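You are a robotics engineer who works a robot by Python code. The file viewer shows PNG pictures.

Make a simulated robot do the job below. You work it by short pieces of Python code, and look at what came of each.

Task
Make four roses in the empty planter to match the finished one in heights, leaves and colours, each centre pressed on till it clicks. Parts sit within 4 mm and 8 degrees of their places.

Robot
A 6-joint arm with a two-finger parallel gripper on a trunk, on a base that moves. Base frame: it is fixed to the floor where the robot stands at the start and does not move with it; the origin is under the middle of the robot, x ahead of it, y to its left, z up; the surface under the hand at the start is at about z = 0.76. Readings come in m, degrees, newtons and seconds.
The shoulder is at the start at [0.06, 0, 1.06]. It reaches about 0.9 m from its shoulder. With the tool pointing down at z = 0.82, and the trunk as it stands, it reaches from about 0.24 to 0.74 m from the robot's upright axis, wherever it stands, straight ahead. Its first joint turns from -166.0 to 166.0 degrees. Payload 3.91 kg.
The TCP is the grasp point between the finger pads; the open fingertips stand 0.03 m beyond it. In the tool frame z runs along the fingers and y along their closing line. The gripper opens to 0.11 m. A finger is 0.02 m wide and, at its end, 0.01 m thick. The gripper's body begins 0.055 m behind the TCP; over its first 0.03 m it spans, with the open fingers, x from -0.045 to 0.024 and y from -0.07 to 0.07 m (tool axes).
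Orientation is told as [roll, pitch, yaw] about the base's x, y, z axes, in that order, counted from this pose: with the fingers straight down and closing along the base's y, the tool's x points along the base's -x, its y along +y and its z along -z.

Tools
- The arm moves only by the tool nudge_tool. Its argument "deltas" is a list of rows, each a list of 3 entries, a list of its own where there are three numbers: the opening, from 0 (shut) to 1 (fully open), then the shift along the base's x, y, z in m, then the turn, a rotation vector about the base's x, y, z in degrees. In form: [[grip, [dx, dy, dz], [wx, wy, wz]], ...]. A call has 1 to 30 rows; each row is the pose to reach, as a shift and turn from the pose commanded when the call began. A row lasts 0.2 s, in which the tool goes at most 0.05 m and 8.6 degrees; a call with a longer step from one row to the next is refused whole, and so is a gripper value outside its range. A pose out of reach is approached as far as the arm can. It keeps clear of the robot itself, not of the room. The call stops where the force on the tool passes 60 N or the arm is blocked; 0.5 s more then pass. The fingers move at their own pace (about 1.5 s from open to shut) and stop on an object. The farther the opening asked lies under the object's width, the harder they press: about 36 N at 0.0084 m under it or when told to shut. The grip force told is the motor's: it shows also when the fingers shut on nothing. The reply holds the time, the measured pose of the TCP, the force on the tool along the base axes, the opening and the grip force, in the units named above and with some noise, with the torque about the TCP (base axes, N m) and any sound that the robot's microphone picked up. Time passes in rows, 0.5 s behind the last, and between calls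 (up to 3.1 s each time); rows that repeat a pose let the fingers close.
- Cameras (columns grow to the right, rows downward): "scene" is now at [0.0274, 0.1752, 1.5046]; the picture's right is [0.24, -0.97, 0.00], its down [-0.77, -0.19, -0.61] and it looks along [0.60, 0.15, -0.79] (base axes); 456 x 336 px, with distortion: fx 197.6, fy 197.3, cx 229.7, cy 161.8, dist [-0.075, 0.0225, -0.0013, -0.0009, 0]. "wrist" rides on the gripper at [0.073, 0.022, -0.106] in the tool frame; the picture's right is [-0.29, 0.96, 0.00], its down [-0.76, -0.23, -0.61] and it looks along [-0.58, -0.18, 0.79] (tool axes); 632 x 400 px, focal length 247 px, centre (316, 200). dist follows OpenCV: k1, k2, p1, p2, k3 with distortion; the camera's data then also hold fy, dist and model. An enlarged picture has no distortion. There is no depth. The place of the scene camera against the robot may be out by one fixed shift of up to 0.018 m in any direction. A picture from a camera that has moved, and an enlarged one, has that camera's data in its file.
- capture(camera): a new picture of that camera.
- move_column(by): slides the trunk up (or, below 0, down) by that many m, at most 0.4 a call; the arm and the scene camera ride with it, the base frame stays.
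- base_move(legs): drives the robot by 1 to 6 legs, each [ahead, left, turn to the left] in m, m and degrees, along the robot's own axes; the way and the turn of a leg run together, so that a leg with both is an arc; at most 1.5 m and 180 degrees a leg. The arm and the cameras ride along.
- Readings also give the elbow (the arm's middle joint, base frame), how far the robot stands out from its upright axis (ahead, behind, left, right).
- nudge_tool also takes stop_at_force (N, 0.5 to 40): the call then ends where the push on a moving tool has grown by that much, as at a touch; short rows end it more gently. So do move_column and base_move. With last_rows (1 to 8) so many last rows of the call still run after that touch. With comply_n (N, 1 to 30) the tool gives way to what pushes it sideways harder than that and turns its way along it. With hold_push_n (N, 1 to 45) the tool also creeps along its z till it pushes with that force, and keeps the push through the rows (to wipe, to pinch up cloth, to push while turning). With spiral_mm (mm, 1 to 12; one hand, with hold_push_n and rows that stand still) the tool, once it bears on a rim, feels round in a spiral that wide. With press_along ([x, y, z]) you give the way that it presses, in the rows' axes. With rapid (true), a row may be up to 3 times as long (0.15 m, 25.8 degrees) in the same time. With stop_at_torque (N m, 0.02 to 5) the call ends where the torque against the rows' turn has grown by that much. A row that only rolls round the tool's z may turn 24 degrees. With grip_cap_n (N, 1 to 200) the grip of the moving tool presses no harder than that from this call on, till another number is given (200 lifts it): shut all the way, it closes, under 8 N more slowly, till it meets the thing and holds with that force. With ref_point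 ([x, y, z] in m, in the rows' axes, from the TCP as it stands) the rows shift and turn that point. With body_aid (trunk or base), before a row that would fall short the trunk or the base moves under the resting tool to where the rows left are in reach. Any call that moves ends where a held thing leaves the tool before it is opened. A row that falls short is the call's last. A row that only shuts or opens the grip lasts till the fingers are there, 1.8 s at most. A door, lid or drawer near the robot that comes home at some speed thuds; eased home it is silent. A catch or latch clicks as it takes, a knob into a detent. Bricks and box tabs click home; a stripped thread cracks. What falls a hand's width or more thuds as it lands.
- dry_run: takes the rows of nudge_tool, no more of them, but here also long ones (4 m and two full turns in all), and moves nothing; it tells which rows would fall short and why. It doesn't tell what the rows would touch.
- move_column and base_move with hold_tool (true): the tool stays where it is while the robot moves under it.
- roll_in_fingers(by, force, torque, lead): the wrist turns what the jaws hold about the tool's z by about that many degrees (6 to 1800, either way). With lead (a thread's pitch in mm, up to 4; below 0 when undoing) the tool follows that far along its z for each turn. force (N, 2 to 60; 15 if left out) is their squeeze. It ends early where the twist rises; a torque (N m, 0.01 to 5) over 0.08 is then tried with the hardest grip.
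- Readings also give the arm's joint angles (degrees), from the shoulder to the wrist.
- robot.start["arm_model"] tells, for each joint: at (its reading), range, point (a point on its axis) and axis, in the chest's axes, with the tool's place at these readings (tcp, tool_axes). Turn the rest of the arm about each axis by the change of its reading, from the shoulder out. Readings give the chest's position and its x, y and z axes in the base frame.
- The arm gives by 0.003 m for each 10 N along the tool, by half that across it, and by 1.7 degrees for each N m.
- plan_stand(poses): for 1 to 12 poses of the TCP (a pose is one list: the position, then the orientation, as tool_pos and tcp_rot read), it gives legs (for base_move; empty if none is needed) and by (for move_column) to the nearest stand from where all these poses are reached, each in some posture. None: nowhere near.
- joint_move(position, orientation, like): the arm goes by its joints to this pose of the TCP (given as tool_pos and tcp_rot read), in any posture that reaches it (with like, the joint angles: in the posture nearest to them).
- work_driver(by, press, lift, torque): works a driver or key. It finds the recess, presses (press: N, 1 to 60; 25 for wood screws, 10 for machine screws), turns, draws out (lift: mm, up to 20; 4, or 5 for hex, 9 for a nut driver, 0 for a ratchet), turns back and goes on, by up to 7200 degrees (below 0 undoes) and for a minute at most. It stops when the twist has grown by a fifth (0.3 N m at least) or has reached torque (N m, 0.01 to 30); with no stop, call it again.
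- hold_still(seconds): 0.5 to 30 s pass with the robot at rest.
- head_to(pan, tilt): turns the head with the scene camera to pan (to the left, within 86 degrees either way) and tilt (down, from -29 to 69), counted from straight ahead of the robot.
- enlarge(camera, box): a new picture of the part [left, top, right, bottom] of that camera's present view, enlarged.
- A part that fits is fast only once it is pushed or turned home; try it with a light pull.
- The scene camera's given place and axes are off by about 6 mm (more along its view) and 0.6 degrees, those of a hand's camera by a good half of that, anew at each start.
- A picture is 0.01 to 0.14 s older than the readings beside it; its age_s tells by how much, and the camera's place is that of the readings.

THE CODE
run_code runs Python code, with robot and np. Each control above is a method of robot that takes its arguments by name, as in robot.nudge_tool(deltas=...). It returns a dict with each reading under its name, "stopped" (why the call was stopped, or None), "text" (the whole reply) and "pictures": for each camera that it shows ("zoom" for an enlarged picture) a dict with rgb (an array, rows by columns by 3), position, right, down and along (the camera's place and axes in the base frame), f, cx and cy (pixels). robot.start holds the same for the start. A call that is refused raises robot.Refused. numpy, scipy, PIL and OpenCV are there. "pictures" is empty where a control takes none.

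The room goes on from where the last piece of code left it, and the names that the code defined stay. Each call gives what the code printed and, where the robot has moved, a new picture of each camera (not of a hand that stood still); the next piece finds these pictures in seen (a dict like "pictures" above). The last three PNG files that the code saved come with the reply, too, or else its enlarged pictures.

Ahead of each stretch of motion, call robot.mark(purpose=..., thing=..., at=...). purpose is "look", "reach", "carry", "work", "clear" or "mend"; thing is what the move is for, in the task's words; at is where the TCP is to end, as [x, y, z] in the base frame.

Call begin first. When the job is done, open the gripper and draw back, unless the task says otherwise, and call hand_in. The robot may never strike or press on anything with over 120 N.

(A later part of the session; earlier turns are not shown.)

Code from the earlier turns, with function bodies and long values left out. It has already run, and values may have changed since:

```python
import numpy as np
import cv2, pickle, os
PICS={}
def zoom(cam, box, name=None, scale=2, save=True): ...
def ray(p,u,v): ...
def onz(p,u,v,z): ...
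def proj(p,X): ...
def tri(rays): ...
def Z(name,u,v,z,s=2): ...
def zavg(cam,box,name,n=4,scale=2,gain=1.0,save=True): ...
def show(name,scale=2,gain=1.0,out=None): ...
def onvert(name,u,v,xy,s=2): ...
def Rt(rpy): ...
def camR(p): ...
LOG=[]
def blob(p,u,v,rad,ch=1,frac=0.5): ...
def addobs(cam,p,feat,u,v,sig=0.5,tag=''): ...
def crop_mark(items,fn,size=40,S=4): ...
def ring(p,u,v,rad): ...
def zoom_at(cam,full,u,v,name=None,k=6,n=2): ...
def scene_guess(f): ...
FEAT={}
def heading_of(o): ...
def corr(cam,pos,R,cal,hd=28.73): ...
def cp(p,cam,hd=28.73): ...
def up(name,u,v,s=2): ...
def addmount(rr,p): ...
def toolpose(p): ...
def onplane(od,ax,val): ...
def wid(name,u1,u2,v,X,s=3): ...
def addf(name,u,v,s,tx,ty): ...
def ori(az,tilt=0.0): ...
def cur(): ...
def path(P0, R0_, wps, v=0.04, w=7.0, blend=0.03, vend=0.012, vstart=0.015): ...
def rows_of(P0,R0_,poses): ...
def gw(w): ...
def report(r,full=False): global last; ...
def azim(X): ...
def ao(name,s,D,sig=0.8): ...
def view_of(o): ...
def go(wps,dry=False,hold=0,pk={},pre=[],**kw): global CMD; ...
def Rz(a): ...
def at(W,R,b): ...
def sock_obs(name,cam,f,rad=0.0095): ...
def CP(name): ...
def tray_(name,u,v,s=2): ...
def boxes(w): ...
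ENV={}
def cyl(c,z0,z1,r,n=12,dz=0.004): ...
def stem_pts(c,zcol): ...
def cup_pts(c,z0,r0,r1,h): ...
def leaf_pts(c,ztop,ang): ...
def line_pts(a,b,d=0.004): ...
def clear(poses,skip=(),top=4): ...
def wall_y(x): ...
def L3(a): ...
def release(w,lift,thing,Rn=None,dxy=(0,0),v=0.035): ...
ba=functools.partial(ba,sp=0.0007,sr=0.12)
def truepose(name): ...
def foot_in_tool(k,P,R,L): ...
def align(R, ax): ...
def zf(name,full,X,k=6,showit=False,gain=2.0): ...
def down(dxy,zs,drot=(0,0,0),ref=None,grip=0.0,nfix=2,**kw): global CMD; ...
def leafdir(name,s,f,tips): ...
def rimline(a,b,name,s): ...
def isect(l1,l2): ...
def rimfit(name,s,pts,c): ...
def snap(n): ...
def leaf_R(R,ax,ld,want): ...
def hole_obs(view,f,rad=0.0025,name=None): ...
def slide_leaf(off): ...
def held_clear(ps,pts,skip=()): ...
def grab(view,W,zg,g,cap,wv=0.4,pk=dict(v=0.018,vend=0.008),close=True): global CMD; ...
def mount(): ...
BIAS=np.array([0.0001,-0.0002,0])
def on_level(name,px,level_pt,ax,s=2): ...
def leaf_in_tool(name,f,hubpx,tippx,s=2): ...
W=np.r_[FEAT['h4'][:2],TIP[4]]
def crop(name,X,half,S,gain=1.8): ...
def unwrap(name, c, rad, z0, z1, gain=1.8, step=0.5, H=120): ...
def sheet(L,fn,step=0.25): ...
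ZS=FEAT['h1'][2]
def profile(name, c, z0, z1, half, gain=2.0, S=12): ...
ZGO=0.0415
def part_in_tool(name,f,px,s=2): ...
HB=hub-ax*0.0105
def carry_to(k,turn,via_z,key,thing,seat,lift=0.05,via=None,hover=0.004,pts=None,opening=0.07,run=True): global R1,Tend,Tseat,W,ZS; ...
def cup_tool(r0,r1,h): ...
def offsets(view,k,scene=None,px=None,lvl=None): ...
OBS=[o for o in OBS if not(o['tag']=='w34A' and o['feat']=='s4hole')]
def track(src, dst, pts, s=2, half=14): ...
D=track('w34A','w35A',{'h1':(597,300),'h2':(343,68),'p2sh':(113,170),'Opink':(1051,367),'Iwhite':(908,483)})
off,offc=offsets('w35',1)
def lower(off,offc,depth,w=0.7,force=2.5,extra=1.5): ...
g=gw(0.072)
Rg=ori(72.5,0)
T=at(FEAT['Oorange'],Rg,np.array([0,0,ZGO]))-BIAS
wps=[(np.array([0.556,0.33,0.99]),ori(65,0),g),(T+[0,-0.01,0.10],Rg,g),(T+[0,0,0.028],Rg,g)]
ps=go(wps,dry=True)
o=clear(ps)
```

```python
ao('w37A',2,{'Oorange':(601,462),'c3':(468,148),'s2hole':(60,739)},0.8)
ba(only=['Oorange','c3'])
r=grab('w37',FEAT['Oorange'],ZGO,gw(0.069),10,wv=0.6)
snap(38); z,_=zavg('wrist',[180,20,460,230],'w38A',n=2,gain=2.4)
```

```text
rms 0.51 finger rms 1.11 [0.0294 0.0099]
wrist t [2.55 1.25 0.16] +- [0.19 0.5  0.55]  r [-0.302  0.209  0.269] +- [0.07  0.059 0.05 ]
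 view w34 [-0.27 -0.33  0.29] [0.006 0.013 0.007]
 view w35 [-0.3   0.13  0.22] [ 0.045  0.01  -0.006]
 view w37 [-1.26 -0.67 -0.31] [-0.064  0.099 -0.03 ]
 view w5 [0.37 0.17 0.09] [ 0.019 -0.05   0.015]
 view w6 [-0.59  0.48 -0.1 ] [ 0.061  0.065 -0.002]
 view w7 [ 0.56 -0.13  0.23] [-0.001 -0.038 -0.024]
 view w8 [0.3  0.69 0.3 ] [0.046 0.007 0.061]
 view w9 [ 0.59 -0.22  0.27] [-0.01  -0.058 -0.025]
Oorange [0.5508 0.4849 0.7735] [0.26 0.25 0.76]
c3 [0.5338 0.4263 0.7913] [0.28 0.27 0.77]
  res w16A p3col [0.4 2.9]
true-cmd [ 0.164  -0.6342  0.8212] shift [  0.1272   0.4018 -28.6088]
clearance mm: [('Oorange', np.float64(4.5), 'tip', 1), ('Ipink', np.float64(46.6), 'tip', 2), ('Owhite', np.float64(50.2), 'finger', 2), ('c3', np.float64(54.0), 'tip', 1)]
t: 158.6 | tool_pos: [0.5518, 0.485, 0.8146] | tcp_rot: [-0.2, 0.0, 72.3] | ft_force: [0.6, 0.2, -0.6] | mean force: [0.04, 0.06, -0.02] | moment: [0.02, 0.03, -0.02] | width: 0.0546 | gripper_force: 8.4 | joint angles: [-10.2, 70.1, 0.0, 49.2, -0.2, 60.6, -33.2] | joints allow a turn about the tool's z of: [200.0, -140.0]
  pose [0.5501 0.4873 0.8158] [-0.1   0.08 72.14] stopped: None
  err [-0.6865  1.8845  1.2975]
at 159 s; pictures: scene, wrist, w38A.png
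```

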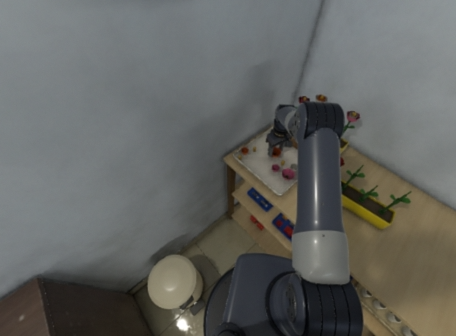

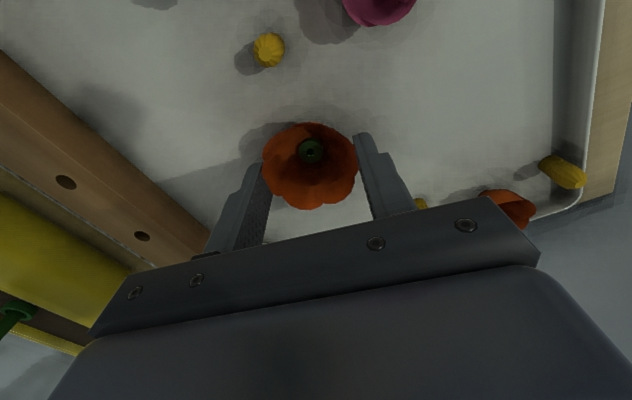

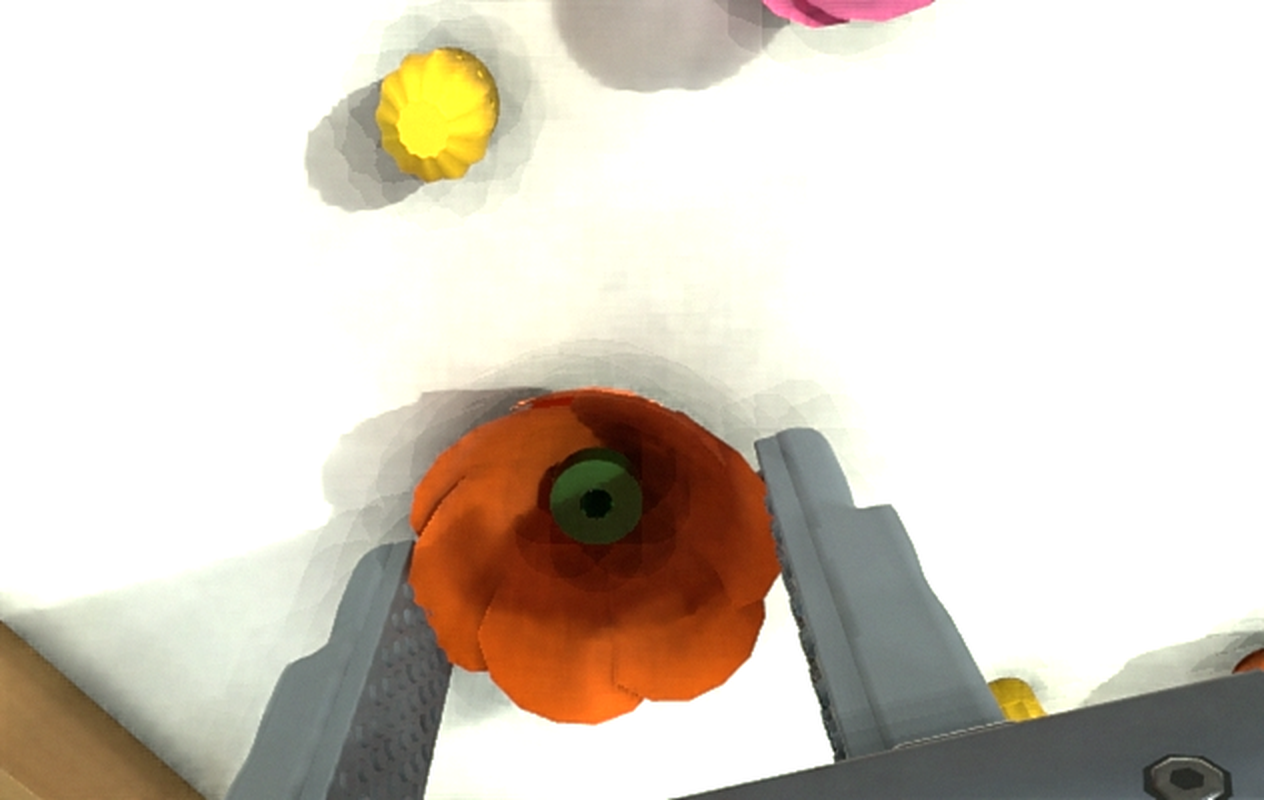

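```python
ao('w38A',2,{'c3':(423,130)},0.8); hole_obs('w38','s3hole',rad=0.0052); ba(verbose=False)
hub,ax=part_in_tool('w38A','Oorange',(596,503)); HB=hub-ax*0.0105; HELDW=0.055
r=carry_to(3,-12,1.0,'Oorange','orange outer petals',0,via=[0.465,0.17,0],lift=0.06,pts=cup_tool(0.008,0.0295,0.036))
snap(39)
z,_=zavg('wrist',[130,20,460,230],'w39A',n=2,gain=2.4)
zf('s39A','s39',W-[0,0,0.02],showit=True)
```

```text
s3hole pred 314.6 199.8 got [328.1 202.7  47.9]
in tool [ 1.1224  0.1101 42.1772] expected [ 1.4311 -0.1894 42.1785] axis [ 0.002  -0.0023 -1.    ]
17 rows; every row is in reach
clearance mm: [('o1', np.float64(7.3), 'tip', 8), ('p1', np.float64(35.8), 'tip', 8), ('p3', np.float64(36.0), 'tip', 16), ('p2', np.float64(37.9), 'tip', 11)]
clearance mm: [('p3', np.float64(32.0), 'tip', 0), ('p2', np.float64(37.1), 'body', 0), ('l2', np.float64(37.7), 'tip', 0), ('l4', np.float64(40.3), 'tip', 0)]
held part clearance mm: [('p3', 4.2), ('o1', 20.7), ('p2', 30.7), ('l2', 33.4)]
t: 162.4 | tool_pos: [0.5645, 0.0772, 0.9814] | tcp_rot: [-0.3, 0.2, 60.3] | ft_force: [-0.3, 0.0, 0.7] | mean force: [-0.12, -0.2, -0.03] | moment: [0.04, -0.01, 0.01] | width: 0.0546 | gripper_force: 8.9 | joint angles: [31.4, 38.2, 0.0, 78.5, -0.3, 63.0, -62.8] | joints allow a turn about the tool's z of: [230.0, -110.0]
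  pose [0.5636 0.079  0.981 ] [-0.2   0.12 60.34] stopped: None
  err mm [-0.97  0.13  1.52] deg [-0.04 -0.06 -0.16] 19 rows
at 162 s; pictures: scene, wrist, w39A.png, s39A.png
```

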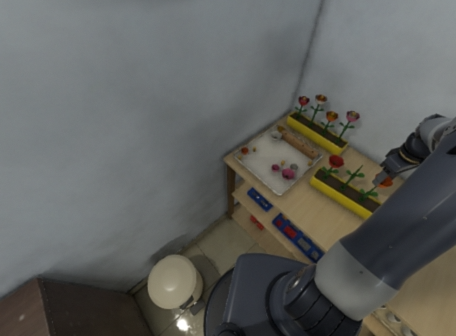

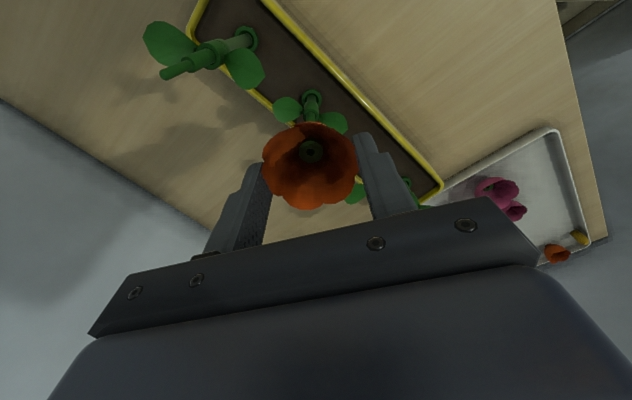

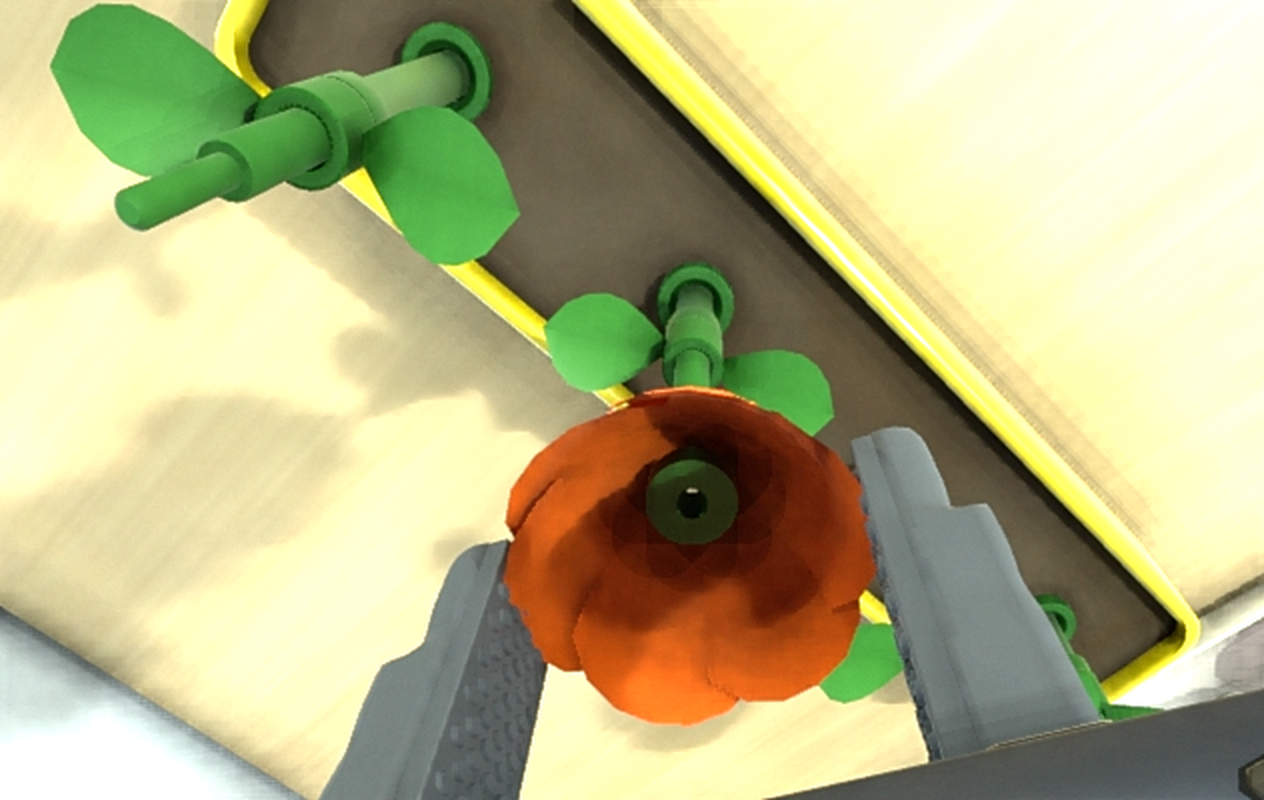

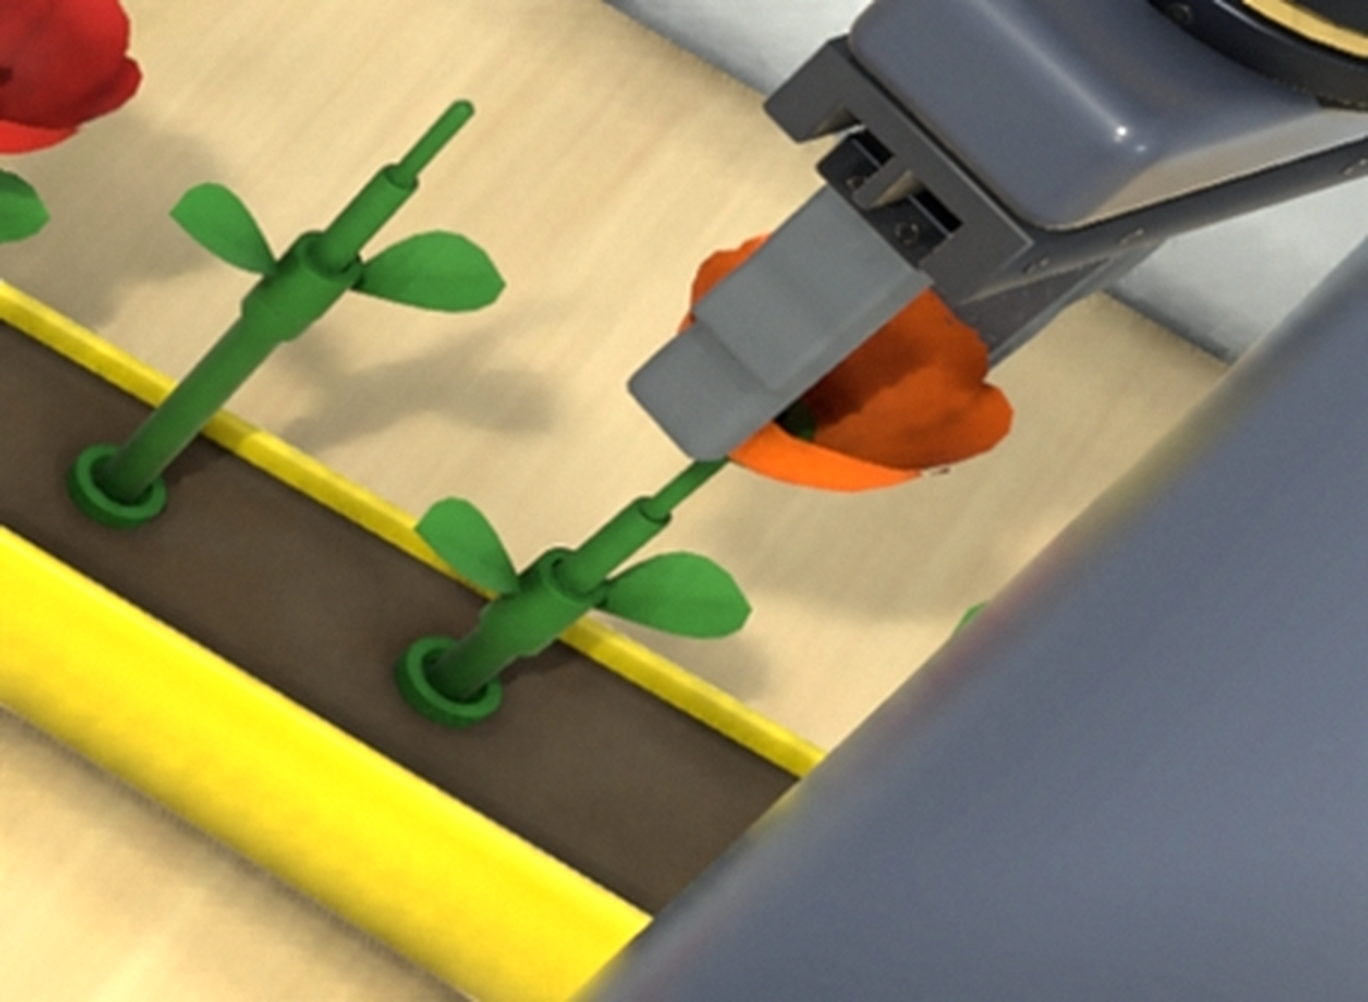

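```python
ao('w39A',2,{'h3':(695,303),'h4':(446,74),'p4sh':(222,170),'p4tip':(137,208)},0.8)
ao('s39A',3,{'p2tip':(463,110),'p2sh':(401,178),'p3sh':(653,511)},0.7)
ba(verbose=False)
print('in hand now',on_level('w39A',(691,503),hub,ax)*1e3,hub*1e3)
off,offc=offsets('w39',3)
assert np.linalg.norm(off[:2])<0.003
r=lower(off,offc,26)
snap(40); z,_=zavg('wrist',[235,105,385,215],'w40A',n=2,gain=3)
```

```text
in hand now [ 1.1981  0.1191 42.1774] [ 1.1224  0.1101 42.1772]
true-cmd [-1.51 -0.26  1.29] offset seen [-1.64 -0.    5.9 ] commanded [-0.14  0.09  4.61]
t: 165.9 | tool_pos: [0.5656, 0.077, 0.9481] | tcp_rot: [-0.3, 0.2, 60.4] | ft_force: [0.1, -0.5, 2.6] | moment: [0.02, 0.01, 0.02] | width: 0.0546 | gripper_force: 9.1 | joint angles: [31.4, 41.4, 0.0, 79.6, -0.3, 58.8, -62.9] | joints allow a turn about the tool's z of: [230.0, -110.0] | stopped in row 14: the force on the tool changed by as much as was asked; the commanded pose now lies on the row's line, as far along as the tool got
  pose [0.5653 0.0787 0.948 ] [-0.19  0.05 60.23] stopped: stopped in row 14: the force on the tool changed by as much as was asked; the commanded pose now lies on the row's line, as far along as the tool got
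  err mm [-0.42 -0.12  1.52] deg [ 0.03 -0.09 -0.27] 14 rows
part bottom above socket top, mm 78.00804227397617 [0.5648 0.0777 0.8953]
at 166 s; pictures: scene, wrist, w40A.png
```

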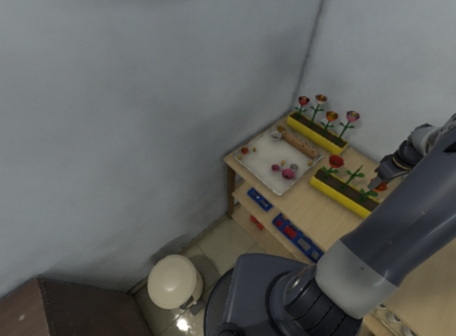

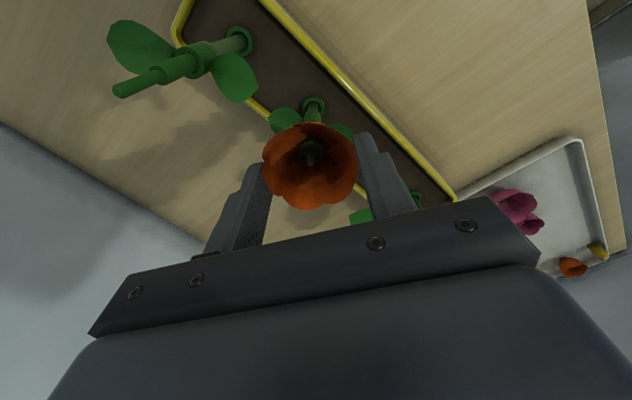

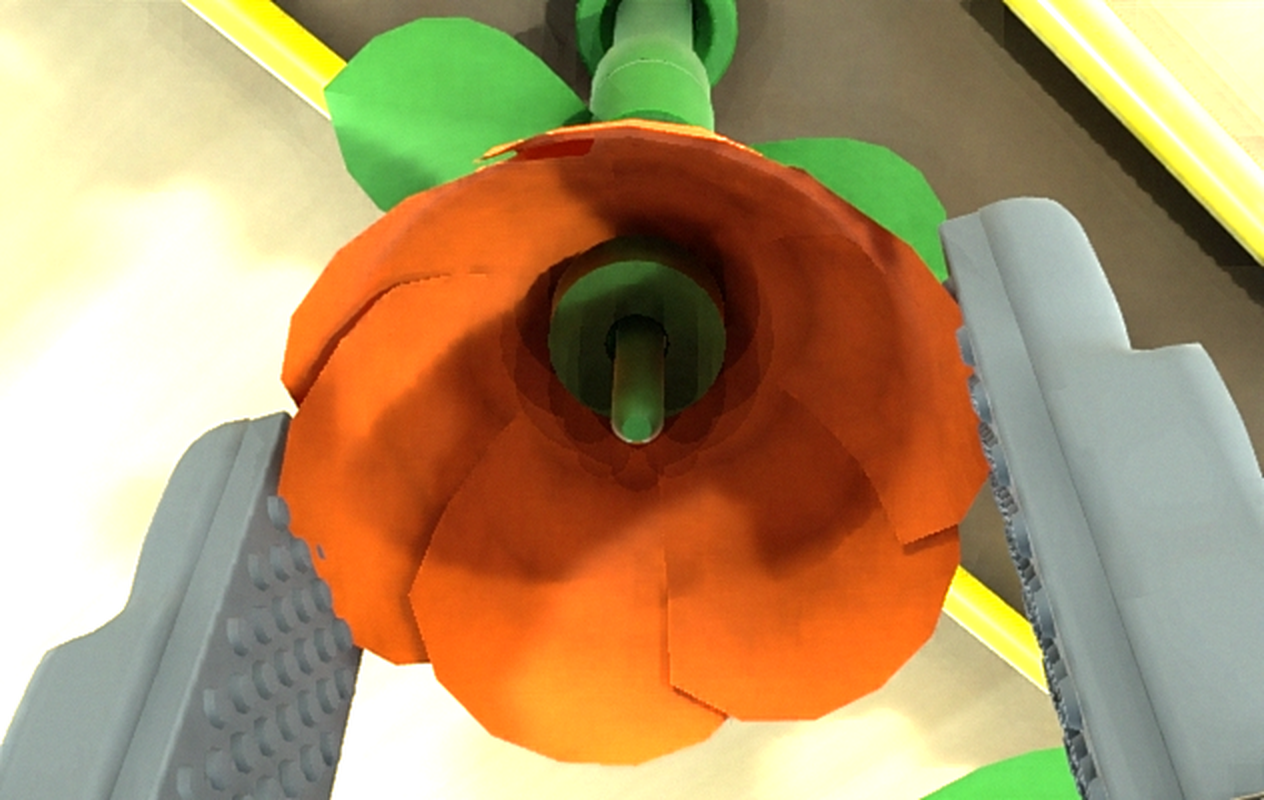

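```python
ENV['o3']=cup_pts(FEAT['h3'],ZS+0.084,0.009,0.0295,0.031)
r=release(0.07,0.04,'orange outer petals')
g=gw(0.070)
Rg=ori(55,0); T=at(FEAT['Opink'],Rg,np.array([0,0,ZGO]))-BIAS
robot.mark(purpose='reach', thing='pink outer petals', at=L3(T))
wps=[(np.array([0.485,0.15,1.015]),ori(59,0),g),(T+[0,-0.015,0.13],Rg,g),(T+[0,0,0.028],Rg,g)]
ps=go(wps,dry=True); o=clear(ps); clear([(T,Rg,g)])
if min(v[0] for k,v in o.items())>0.012:
    r=go(wps,hold=1); snap(41)
    z,_=zavg('wrist',[170,10,470,230],'w41A',n=2,gain=2.2)
```

```text
t: 167.4 | tool_pos: [0.5661, 0.0769, 0.9879] | tcp_rot: [-0.3, 0.2, 60.4] | ft_force: [0.4, 0.4, 0.4] | moment: [0.03, 0.02, 0.0] | width: 0.0706 | gripper_force: 0.1 | joint angles: [31.4, 38.0, 0.0, 77.5, -0.3, 64.2, -62.9] | joints allow a turn about the tool's z of: [230.0, -110.0]
  pose [0.5662 0.078  0.9874] [-0.24  0.06 60.25] stopped: None
  err mm [ 0.43 -0.87 -0.6 ] deg [-0.01 -0.12 -0.25] 4 rows
14 rows; every row is in reach
clearance mm: [('o1', np.float64(14.5), 'tip', 6), ('Opink', np.float64(14.6), 'tip', 13), ('Iwhite', np.float64(18.8), 'tip', 13), ('Ipink', np.float64(27.1), 'tip', 13)]
clearance mm: [('Opink', np.float64(4.9), 'tip', 0), ('Iwhite', np.float64(6.4), 'tip', 0), ('rim', np.float64(13.9), 'tip', 0), ('Ipink', np.float64(20.5), 'tip', 0)]
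t: 170.6 | tool_pos: [0.4806, 0.3683, 0.8431] | tcp_rot: [-0.3, -0.1, 55.1] | ft_force: [0.0, -0.4, 1.3] | moment: [0.02, -0.01, 0.01] | width: 0.0706 | gripper_force: 0.0 | joint angles: [-4.8, 52.1, 0.0, 83.1, -0.5, 44.6, -21.2] | joints allow a turn about the tool's z of: [190.0, -150.0]
  pose [0.48   0.3703 0.8427] [-0.42 -0.15 55.06] stopped: None
  err mm [-1.89  0.65 -0.11] deg [-0.12 -0.43  0.06] 15 rows
at 171 s; pictures: scene, wrist, w41A.png
```

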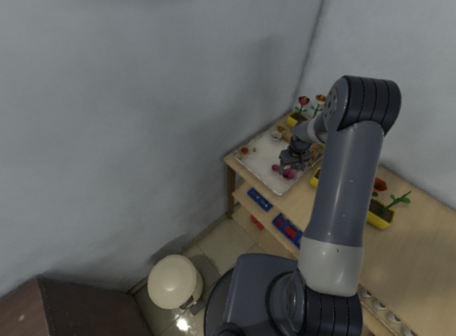

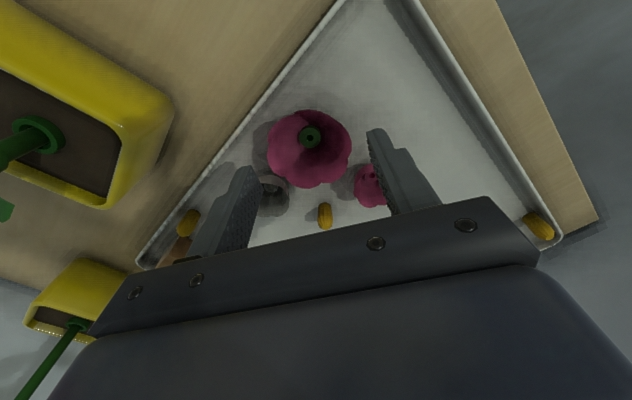

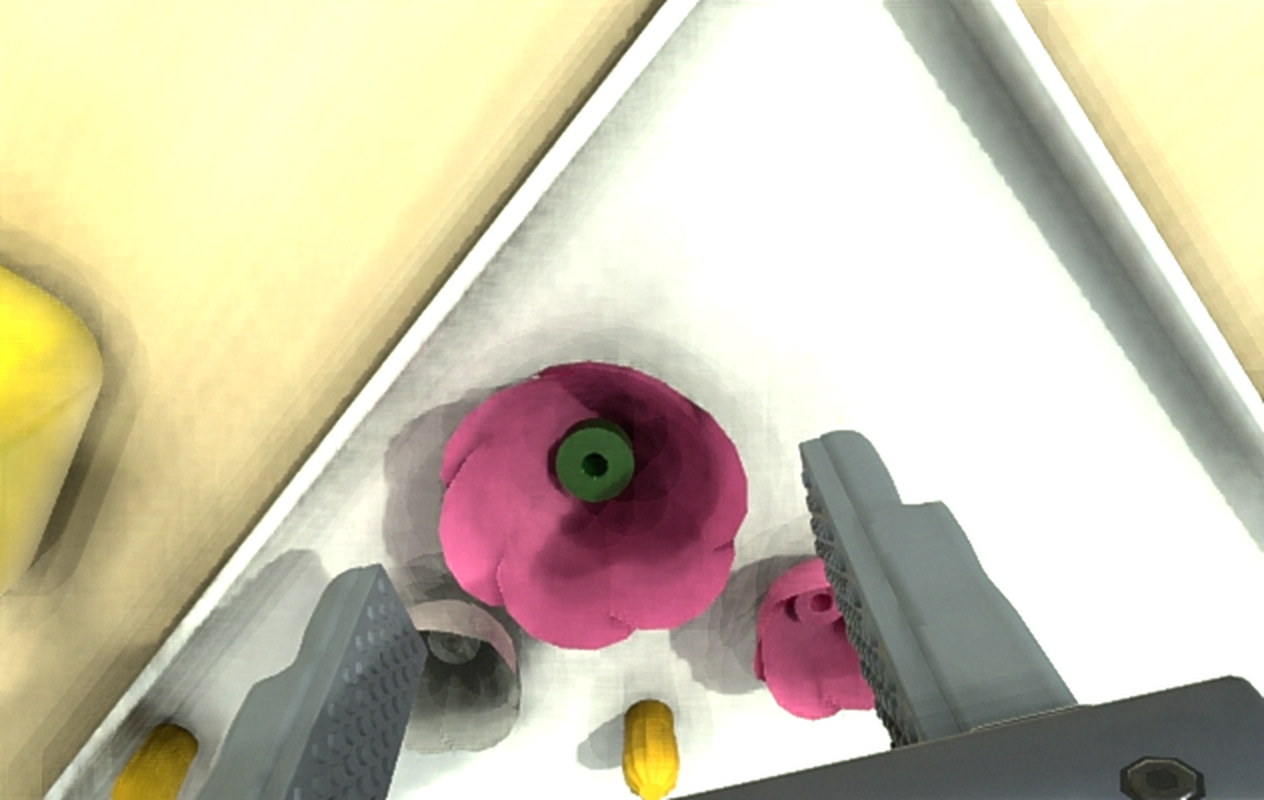

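```python
ao('w41A',2,{'Opink':(595,465),'Ipink':(819,603)},0.8)
ba(only=['Opink'])
r=grab('w41',FEAT['Opink'],ZGO,gw(0.068),10,wv=0.5)
snap(42); z,_=zavg('wrist',[180,20,460,230],'w42A',n=2,gain=2.4)
```

```text
rms 0.51 finger rms 1.14 [0.0296 0.0099]
wrist t [2.56 1.09 0.22] +- [0.19 0.48 0.54]  r [-0.318  0.21   0.256] +- [0.068 0.056 0.049]
 view w38 [ 0.87 -0.69 -0.18] [-0.04  -0.019 -0.027]
 view w39 [-0.7  -0.34 -0.31] [ 0.012 -0.059 -0.064]
 view w41 [-0.16 -0.13  0.39] [0.016 0.004 0.018]
 view w5 [0.39 0.2  0.09] [ 0.024 -0.054  0.017]
 view w6 [-0.55  0.5  -0.13] [0.062 0.062 0.002]
 view w7 [ 0.55 -0.05  0.21] [ 0.002 -0.038 -0.018]
 view w8 [0.41 0.78 0.39] [0.03  0.031 0.069]
 view w9 [ 0.61 -0.19  0.29] [-0.007 -0.06  -0.025]
Opink [0.482  0.3695 0.7733] [0.24 0.25 0.75]
  res w16A p3col [0.4 2.8]
true-cmd [-2.0683  0.5764  0.292 ] shift [  0.7633  -0.2139 -28.2032]
clearance mm: [('Opink', np.float64(3.6), 'tip', 2), ('Iwhite', np.float64(6.1), 'tip', 2), ('rim', np.float64(14.0), 'tip', 2), ('Ipink', np.float64(20.3), 'tip', 2)]
t: 173.0 | tool_pos: [0.4811, 0.3696, 0.8149] | tcp_rot: [0.0, 0.0, 54.7] | ft_force: [-0.4, 0.1, 1.3] | mean force: [0.02, 0.25, 0.02] | moment: [-0.01, 0.0, 0.03] | width: 0.0545 | gripper_force: 9.4 | joint angles: [-4.7, 55.7, 0.0, 82.2, 0.0, 42.1, -21.5] | joints allow a turn about the tool's z of: [190.0, -150.0]
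  pose [0.4811 0.3712 0.8146] [ 0.08 -0.03 54.73] stopped: None
  err [-1.5548  1.7707 -0.0552]
at 173 s; pictures: scene, wrist, w42A.png
```

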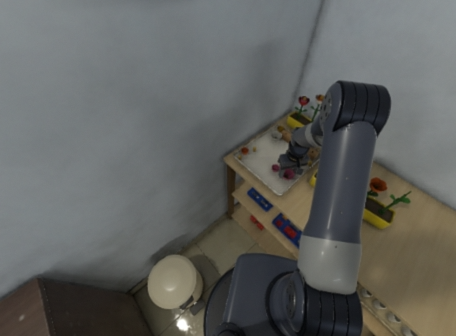

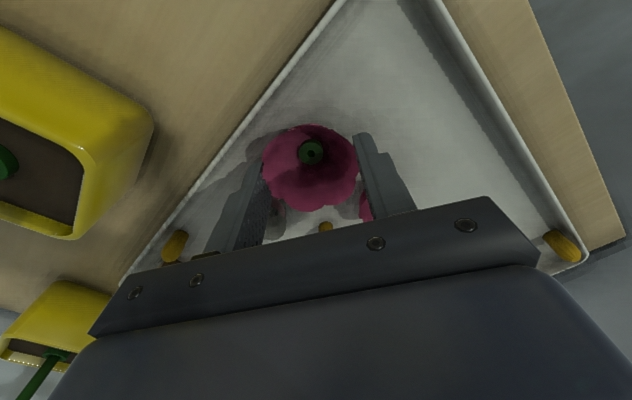

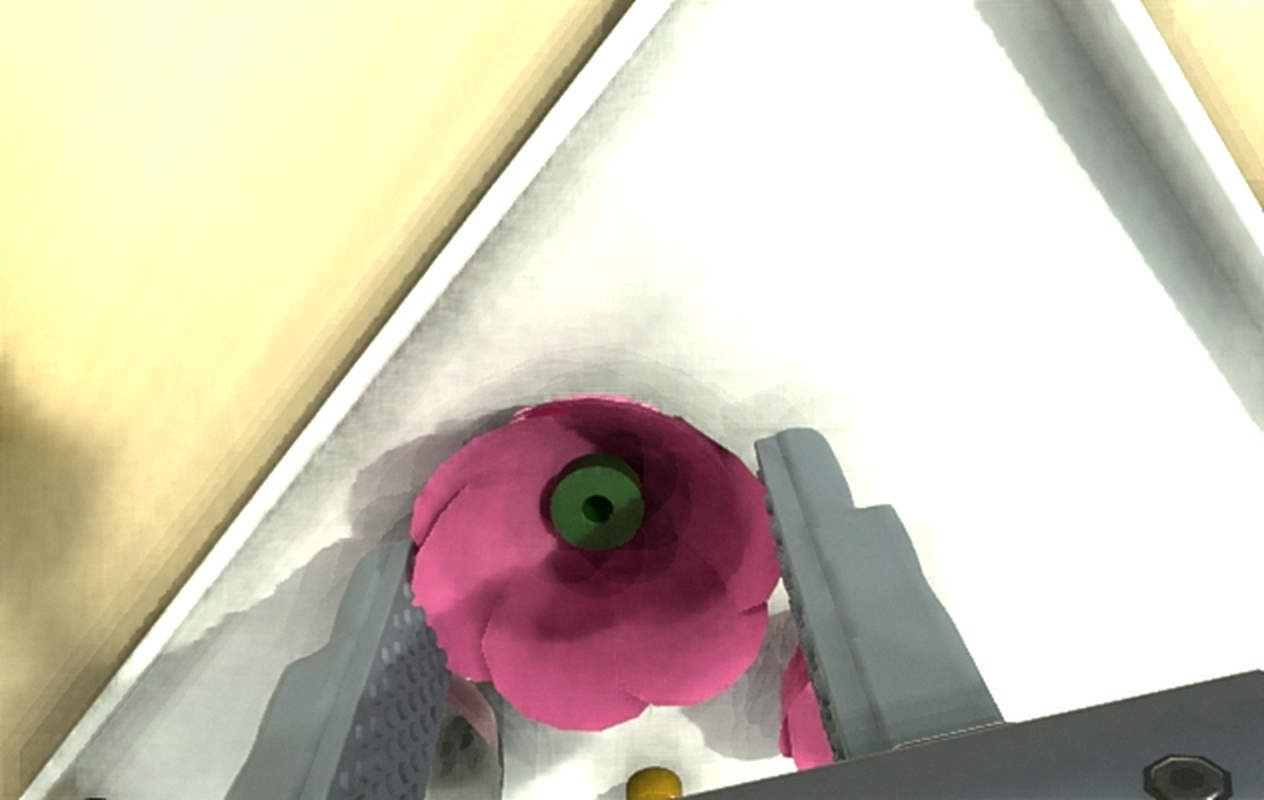

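```python
hub,ax=part_in_tool('w42A','Opink',(597,509)); HB=hub-ax*0.0105; HELDW=0.055
r=carry_to(4,5.3,1.04,'Opink','pink outer petals',0,via=[0.465,0.17,0],lift=0.08,pts=cup_tool(0.008,0.0295,0.036))
snap(43)
z,_=zavg('wrist',[230,40,430,230],'w43A',n=2,gain=2.4)
zf('s43A','s43',W-[0,0,0.02],showit=True)
```

```text
in tool [ 0.4858  0.1305 41.2975] expected [ 0.8679 -1.7336 41.2948] axis [-0.0005  0.0014 -1.    ]
17 rows; every row is in reach
clearance mm: [('Iwhite', np.float64(8.8), 'tip', 0), ('Ipink', np.float64(20.9), 'tip', 0), ('o1', np.float64(25.8), 'tip', 5), ('rim', np.float64(27.7), 'tip', 0)]
clearance mm: [('p4', np.float64(31.9), 'tip', 0), ('l4', np.float64(46.1), 'tip', 0), ('o3', np.float64(46.1), 'tip', 0), ('p3', np.float64(71.9), 'tip', 0)]
held part clearance mm: [('p4', 4.0), ('Iwhite', 27.4), ('Ipink', 32.5), ('o1', 38.2)]
t: 176.9 | tool_pos: [0.5661, -0.0041, 1.0286] | tcp_rot: [-0.2, -0.3, 59.9] | ft_force: [0.6, -0.5, -0.3] | mean force: [0.19, -0.06, -0.3] | moment: [0.0, 0.05, 0.02] | width: 0.0545 | gripper_force: 9.7 | joint angles: [40.8, 36.3, 0.0, 72.4, 0.3, 70.9, -72.1] | joints allow a turn about the tool's z of: [240.0, -100.0]
  pose [ 0.5652 -0.0036  1.0289] [-0.25 -0.31 59.84] stopped: None
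  err mm [-1.1  -1.77  0.36] deg [ 0.08 -0.43 -0.46] 19 rows
at 177 s; pictures: scene, wrist, w43A.png, s43A.png
```

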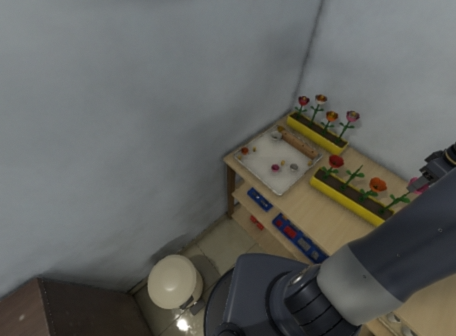

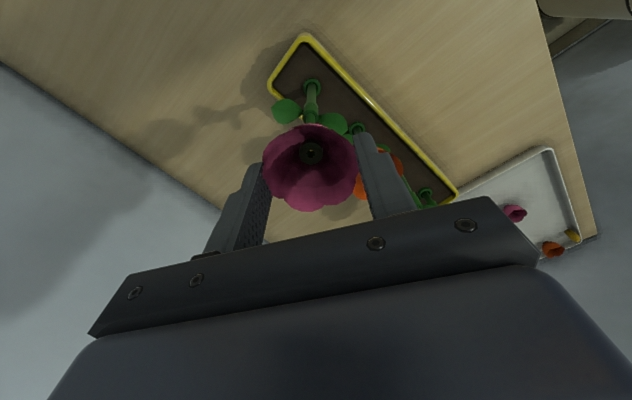

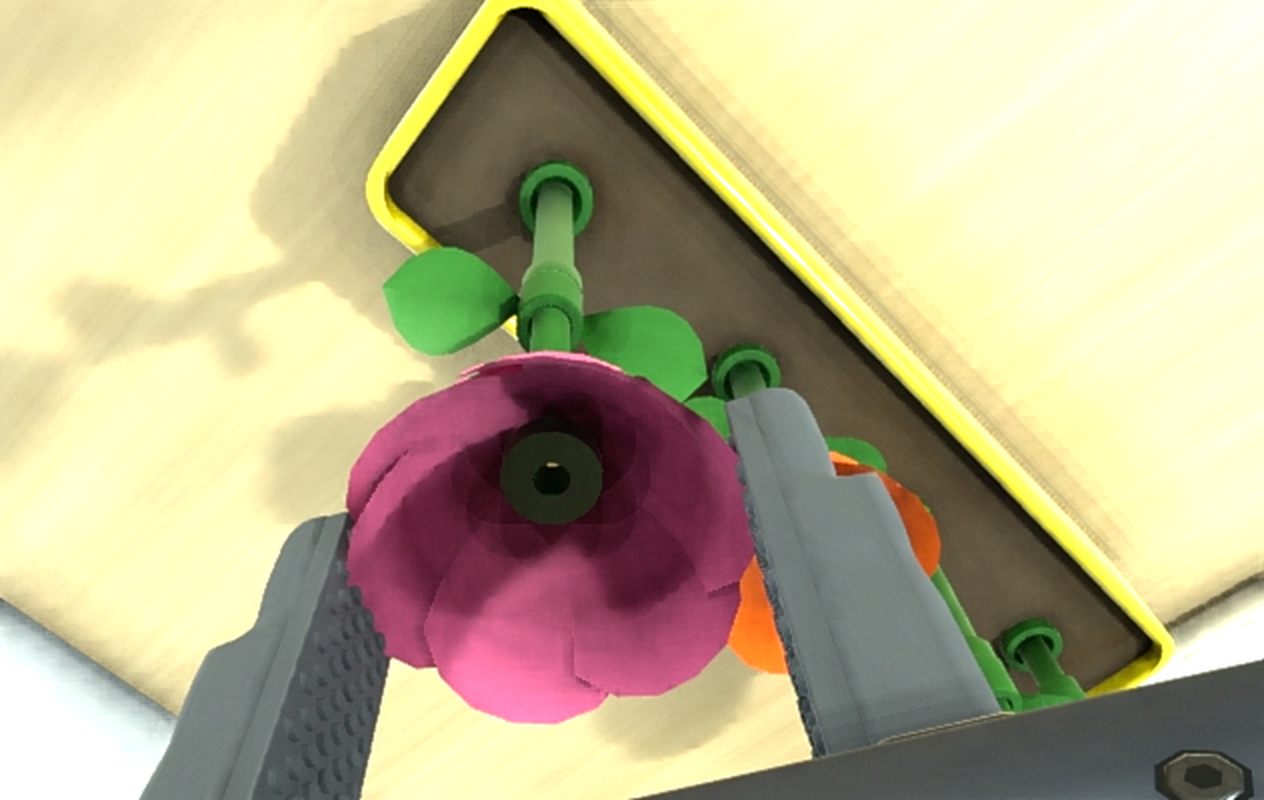

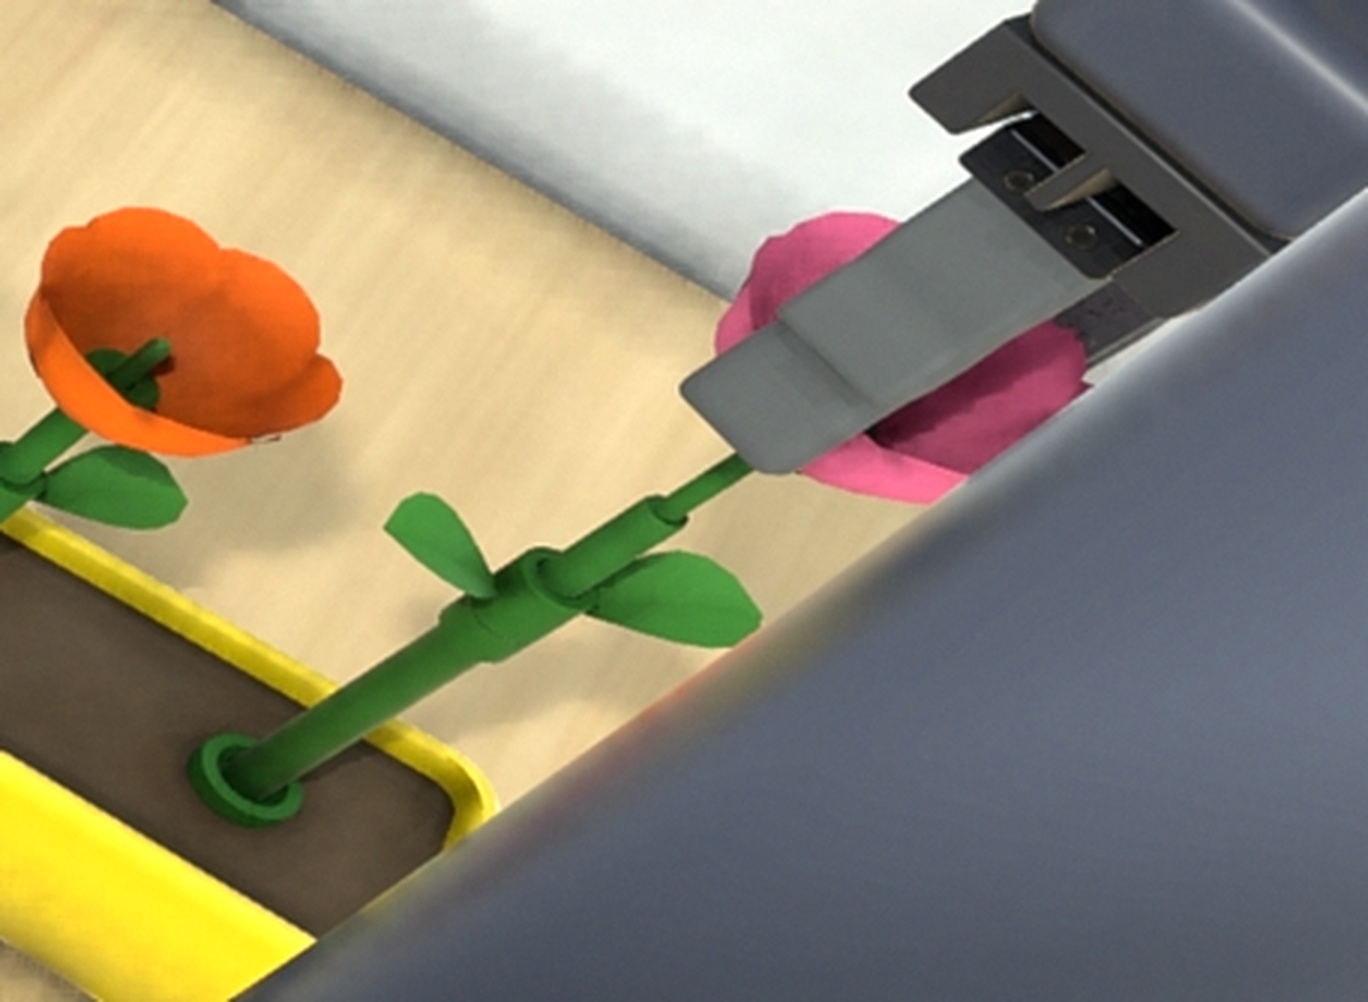

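```python
ao('w43A',2,{'h4':(556,204),'h3':(746,378),'h1':(1031,647),'L4top':(550,323)},0.8)
ao('w39A',2,{'L4top':(297,139)},1.0)
ao('s43A',3,{'L4top':(557,578),'p4sh':(668,511),'p3tip':(160,348)},0.7)
ba(only=['L4top','p4sh','h4'])
print('in hand now',on_level('w43A',(551,478),hub,ax)*1e3,hub*1e3)
off,offc=offsets('w43',4)
assert np.linalg.norm(off[:2])<0.003
r=lower(off,offc,26)
snap(44); z,_=zavg('wrist',[235,105,385,215],'w44A',n=2,gain=3)
```

```text
rms 0.52 finger rms 1.14 [0.0296 0.0099]
wrist t [2.5  1.08 0.22] +- [0.18 0.48 0.54]  r [-0.322  0.232  0.26 ] +- [0.067 0.055 0.048]
 view w39 [-0.8  -0.23 -0.5 ] [ 0.002 -0.068 -0.074]
 view w41 [-0.16 -0.14  0.39] [0.014 0.004 0.017]
 view w43 [-0.11  0.42  0.59] [0.113 0.079 0.079]
 view w5 [0.39 0.19 0.09] [ 0.022 -0.054  0.016]
 view w6 [-0.51  0.47 -0.24] [0.057 0.063 0.006]
 view w7 [ 0.55 -0.05  0.21] [ 0.001 -0.038 -0.018]
 view w8 [0.44 0.74 0.32] [0.029 0.033 0.063]
 view w9 [ 0.61 -0.24  0.28] [-0.012 -0.06  -0.027]
L4top [ 0.567  -0.0027  0.9153] [0.49 0.35 1.09]
h4 [ 0.5661 -0.0023  0.8173] [0.31 0.28 0.76]
p4sh [ 0.5661 -0.0027  0.9462] [0.39 0.38 0.8 ]
  res w16A p3col [0.4 2.8]
in hand now [ 0.5071  0.1268 41.2975] [ 0.4858  0.1305 41.2975]
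true-cmd [-1.43 -1.06  0.97] offset seen [-1.13 -0.58  4.96] commanded [0.08 0.1  3.99]
t: 178.5 | tool_pos: [0.5676, -0.0027, 1.024] | tcp_rot: [-0.3, -0.3, 59.7] | ft_force: [0.2, 0.0, 0.5] | moment: [0.02, 0.0, 0.01] | width: 0.0545 | gripper_force: 10.1 | joint angles: [40.6, 37.0, 0.0, 72.3, 0.3, 70.3, -71.9] | joints allow a turn about the tool's z of: [240.0, -100.0] | stopped in row 5: the force on the tool changed by as much as was asked; the commanded pose now lies on the row's line, as far along as the tool got
  pose [ 0.5674 -0.0002  1.0233] [-0.17 -0.27 59.76] stopped: stopped in row 5: the force on the tool changed by as much as was asked; the commanded pose now lies on the row's line, as far along as the tool got
  err mm [ 0.34  1.19 26.94] deg [ 0.08 -0.34 -0.54] 14 rows
part bottom above socket top, mm 154.2715335548984 [ 0.5673 -0.0005  0.9715]
at 178 s; pictures: scene, wrist, w44A.png
```

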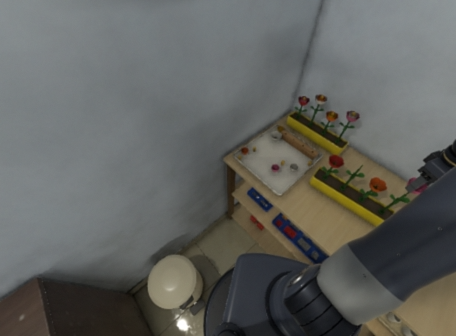

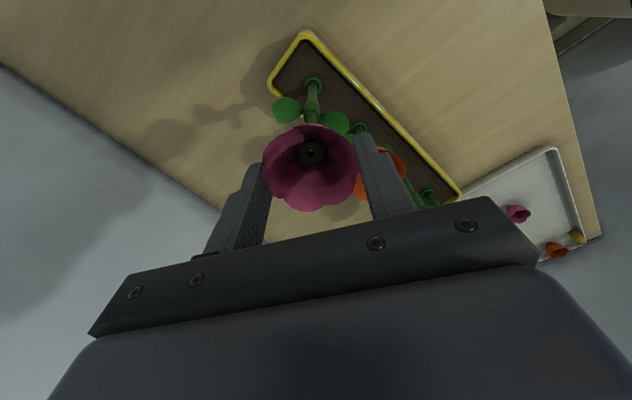

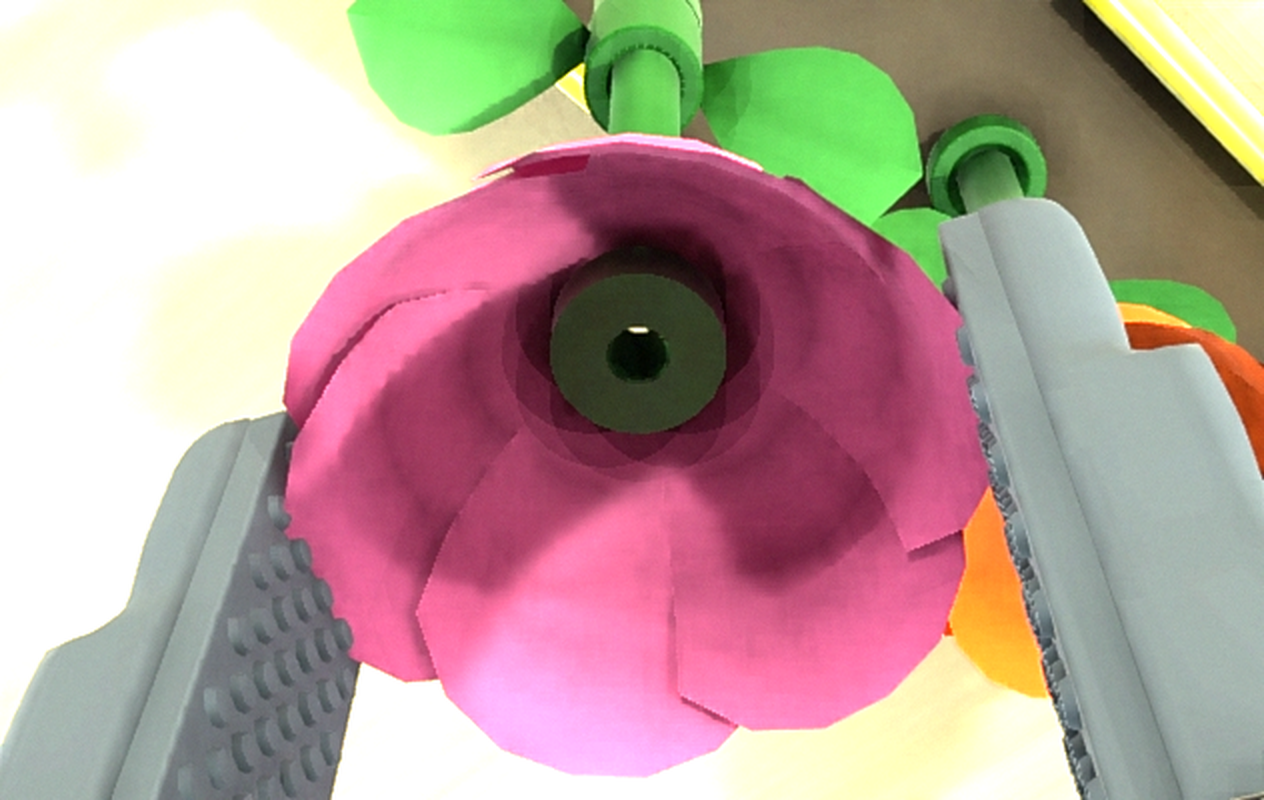

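```python
z,_=zavg('wrist',[230,40,430,230],'w44B',n=2,gain=2.4,save=False)
D=track('w43A','w44B',{'h4':(556,204),'h3':(746,378),'h1':(1031,647),'L4top':(550,323)},half=12); print(D)
ao('w44B',2,D,0.8); ba(verbose=False)
print('in hand now',on_level('w44A',(638,354),hub,ax)*1e3,hub*1e3)
off,offc=offsets('w44',4)
show('w44B',1,2.4)
for t,p,Rr in LOG[-12:]:
    L=dict(l.split(': ',1) for l in t.split('\n') if ': ' in l); print(L['t'],L['tool_pos'],L['joint angles'],L['robot x, y, heading'],L['chest position'],L['chest axes'][:26])
```

```text
{'h4': (np.float64(560.0501004979014), np.float64(197.09369134902954)), 'h3': (np.float64(753.1183630228043), np.float64(375.5294886827469)), 'h1': (np.float64(1041.5826177001), np.float64(648.6935669183731)), 'L4top': (np.float64(554.8892872333527), np.float64(317.5449740886688))}
in hand now [ 0.3866  0.1549 41.2976] [ 0.4858  0.1305 41.2975]
true-cmd [0.64 0.54 0.57] offset seen [ 1.78  1.19 -0.6 ] commanded [ 0.93  0.38 -1.17]
148.6 [0.5593, 0.2372, 0.9781] [13.1, 40.3, 0.0, 75.5, 0.0, 63.8, -44.6] [0.0225, 0.074, 28.6] [0.0232, 0.074, 1.0594] [[0.8775, 0.4796, -0.0009]
151.9 [0.5607, 0.2352, 0.9491] [13.3, 42.8, 0.0, 76.9, 0.0, 59.9, -44.8] [0.0225, 0.074, 28.6] [0.0232, 0.074, 1.0594] [[0.8775, 0.4796, -0.0009]
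153.4 [0.561, 0.2342, 0.9852] [13.3, 39.7, 0.0, 75.0, 0.0, 64.9, -44.8] [0.0225, 0.074, 28.6] [0.0232, 0.074, 1.0594] [[0.8775, 0.4796, -0.0009]
156.1 [0.5512, 0.4834, 0.844] [-10.0, 67.0, 0.0, 50.1, 0.0, 62.8, -33.5] [0.0224, 0.074, 28.6] [0.0232, 0.0739, 1.0604] [[0.8775, 0.4796, -0.0013]
158.6 [0.5518, 0.485, 0.8146] [-10.2, 70.1, 0.0, 49.2, -0.2, 60.6, -33.2] [0.0225, 0.074, 28.6] [0.0233, 0.0739, 1.0604] [[0.8775, 0.4796, -0.0013]
162.4 [0.5645, 0.0772, 0.9814] [31.4, 38.2, 0.0, 78.5, -0.3, 63.0, -62.8] [0.0224, 0.0739, 28.6] [0.0232, 0.0733, 1.0602] [[0.8775, 0.4796, -0.0007]
165.9 [0.5656, 0.077, 0.9481] [31.4, 41.4, 0.0, 79.6, -0.3, 58.8, -62.9] [0.0225, 0.074, 28.6] [0.0231, 0.0733, 1.0602] [[0.8775, 0.4796, -0.0007]
167.4 [0.5661, 0.0769, 0.9879] [31.4, 38.0, 0.0, 77.5, -0.3, 64.2, -62.9] [0.0224, 0.074, 28.6] [0.0232, 0.0733, 1.0602] [[0.8775, 0.4796, -0.0007]
170.6 [0.4806, 0.3683, 0.8431] [-4.8, 52.1, 0.0, 83.1, -0.5, 44.6, -21.2] [0.0224, 0.074, 28.6] [0.0227, 0.0737, 1.06] [[0.8775, 0.4796, -0.001],
173.0 [0.4811, 0.3696, 0.8149] [-4.7, 55.7, 0.0, 82.2, 0.0, 42.1, -21.5] [0.0224, 0.074, 28.6] [0.0226, 0.0736, 1.0601] [[0.8775, 0.4796, -0.0009]
176.9 [0.5661, -0.0041, 1.0286] [40.8, 36.3, 0.0, 72.4, 0.3, 70.9, -72.1] [0.0224, 0.074, 28.6] [0.0224, 0.0725, 1.0595] [[0.8775, 0.4796, -0.0006]
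178.5 [0.5676, -0.0027, 1.024] [40.6, 37.0, 0.0, 72.3, 0.3, 70.3, -71.9] [0.0225, 0.074, 28.6] [0.0224, 0.0725, 1.0595] [[0.8775, 0.4796, -0.0006]
at 178 s; pictures: w44B.png
```

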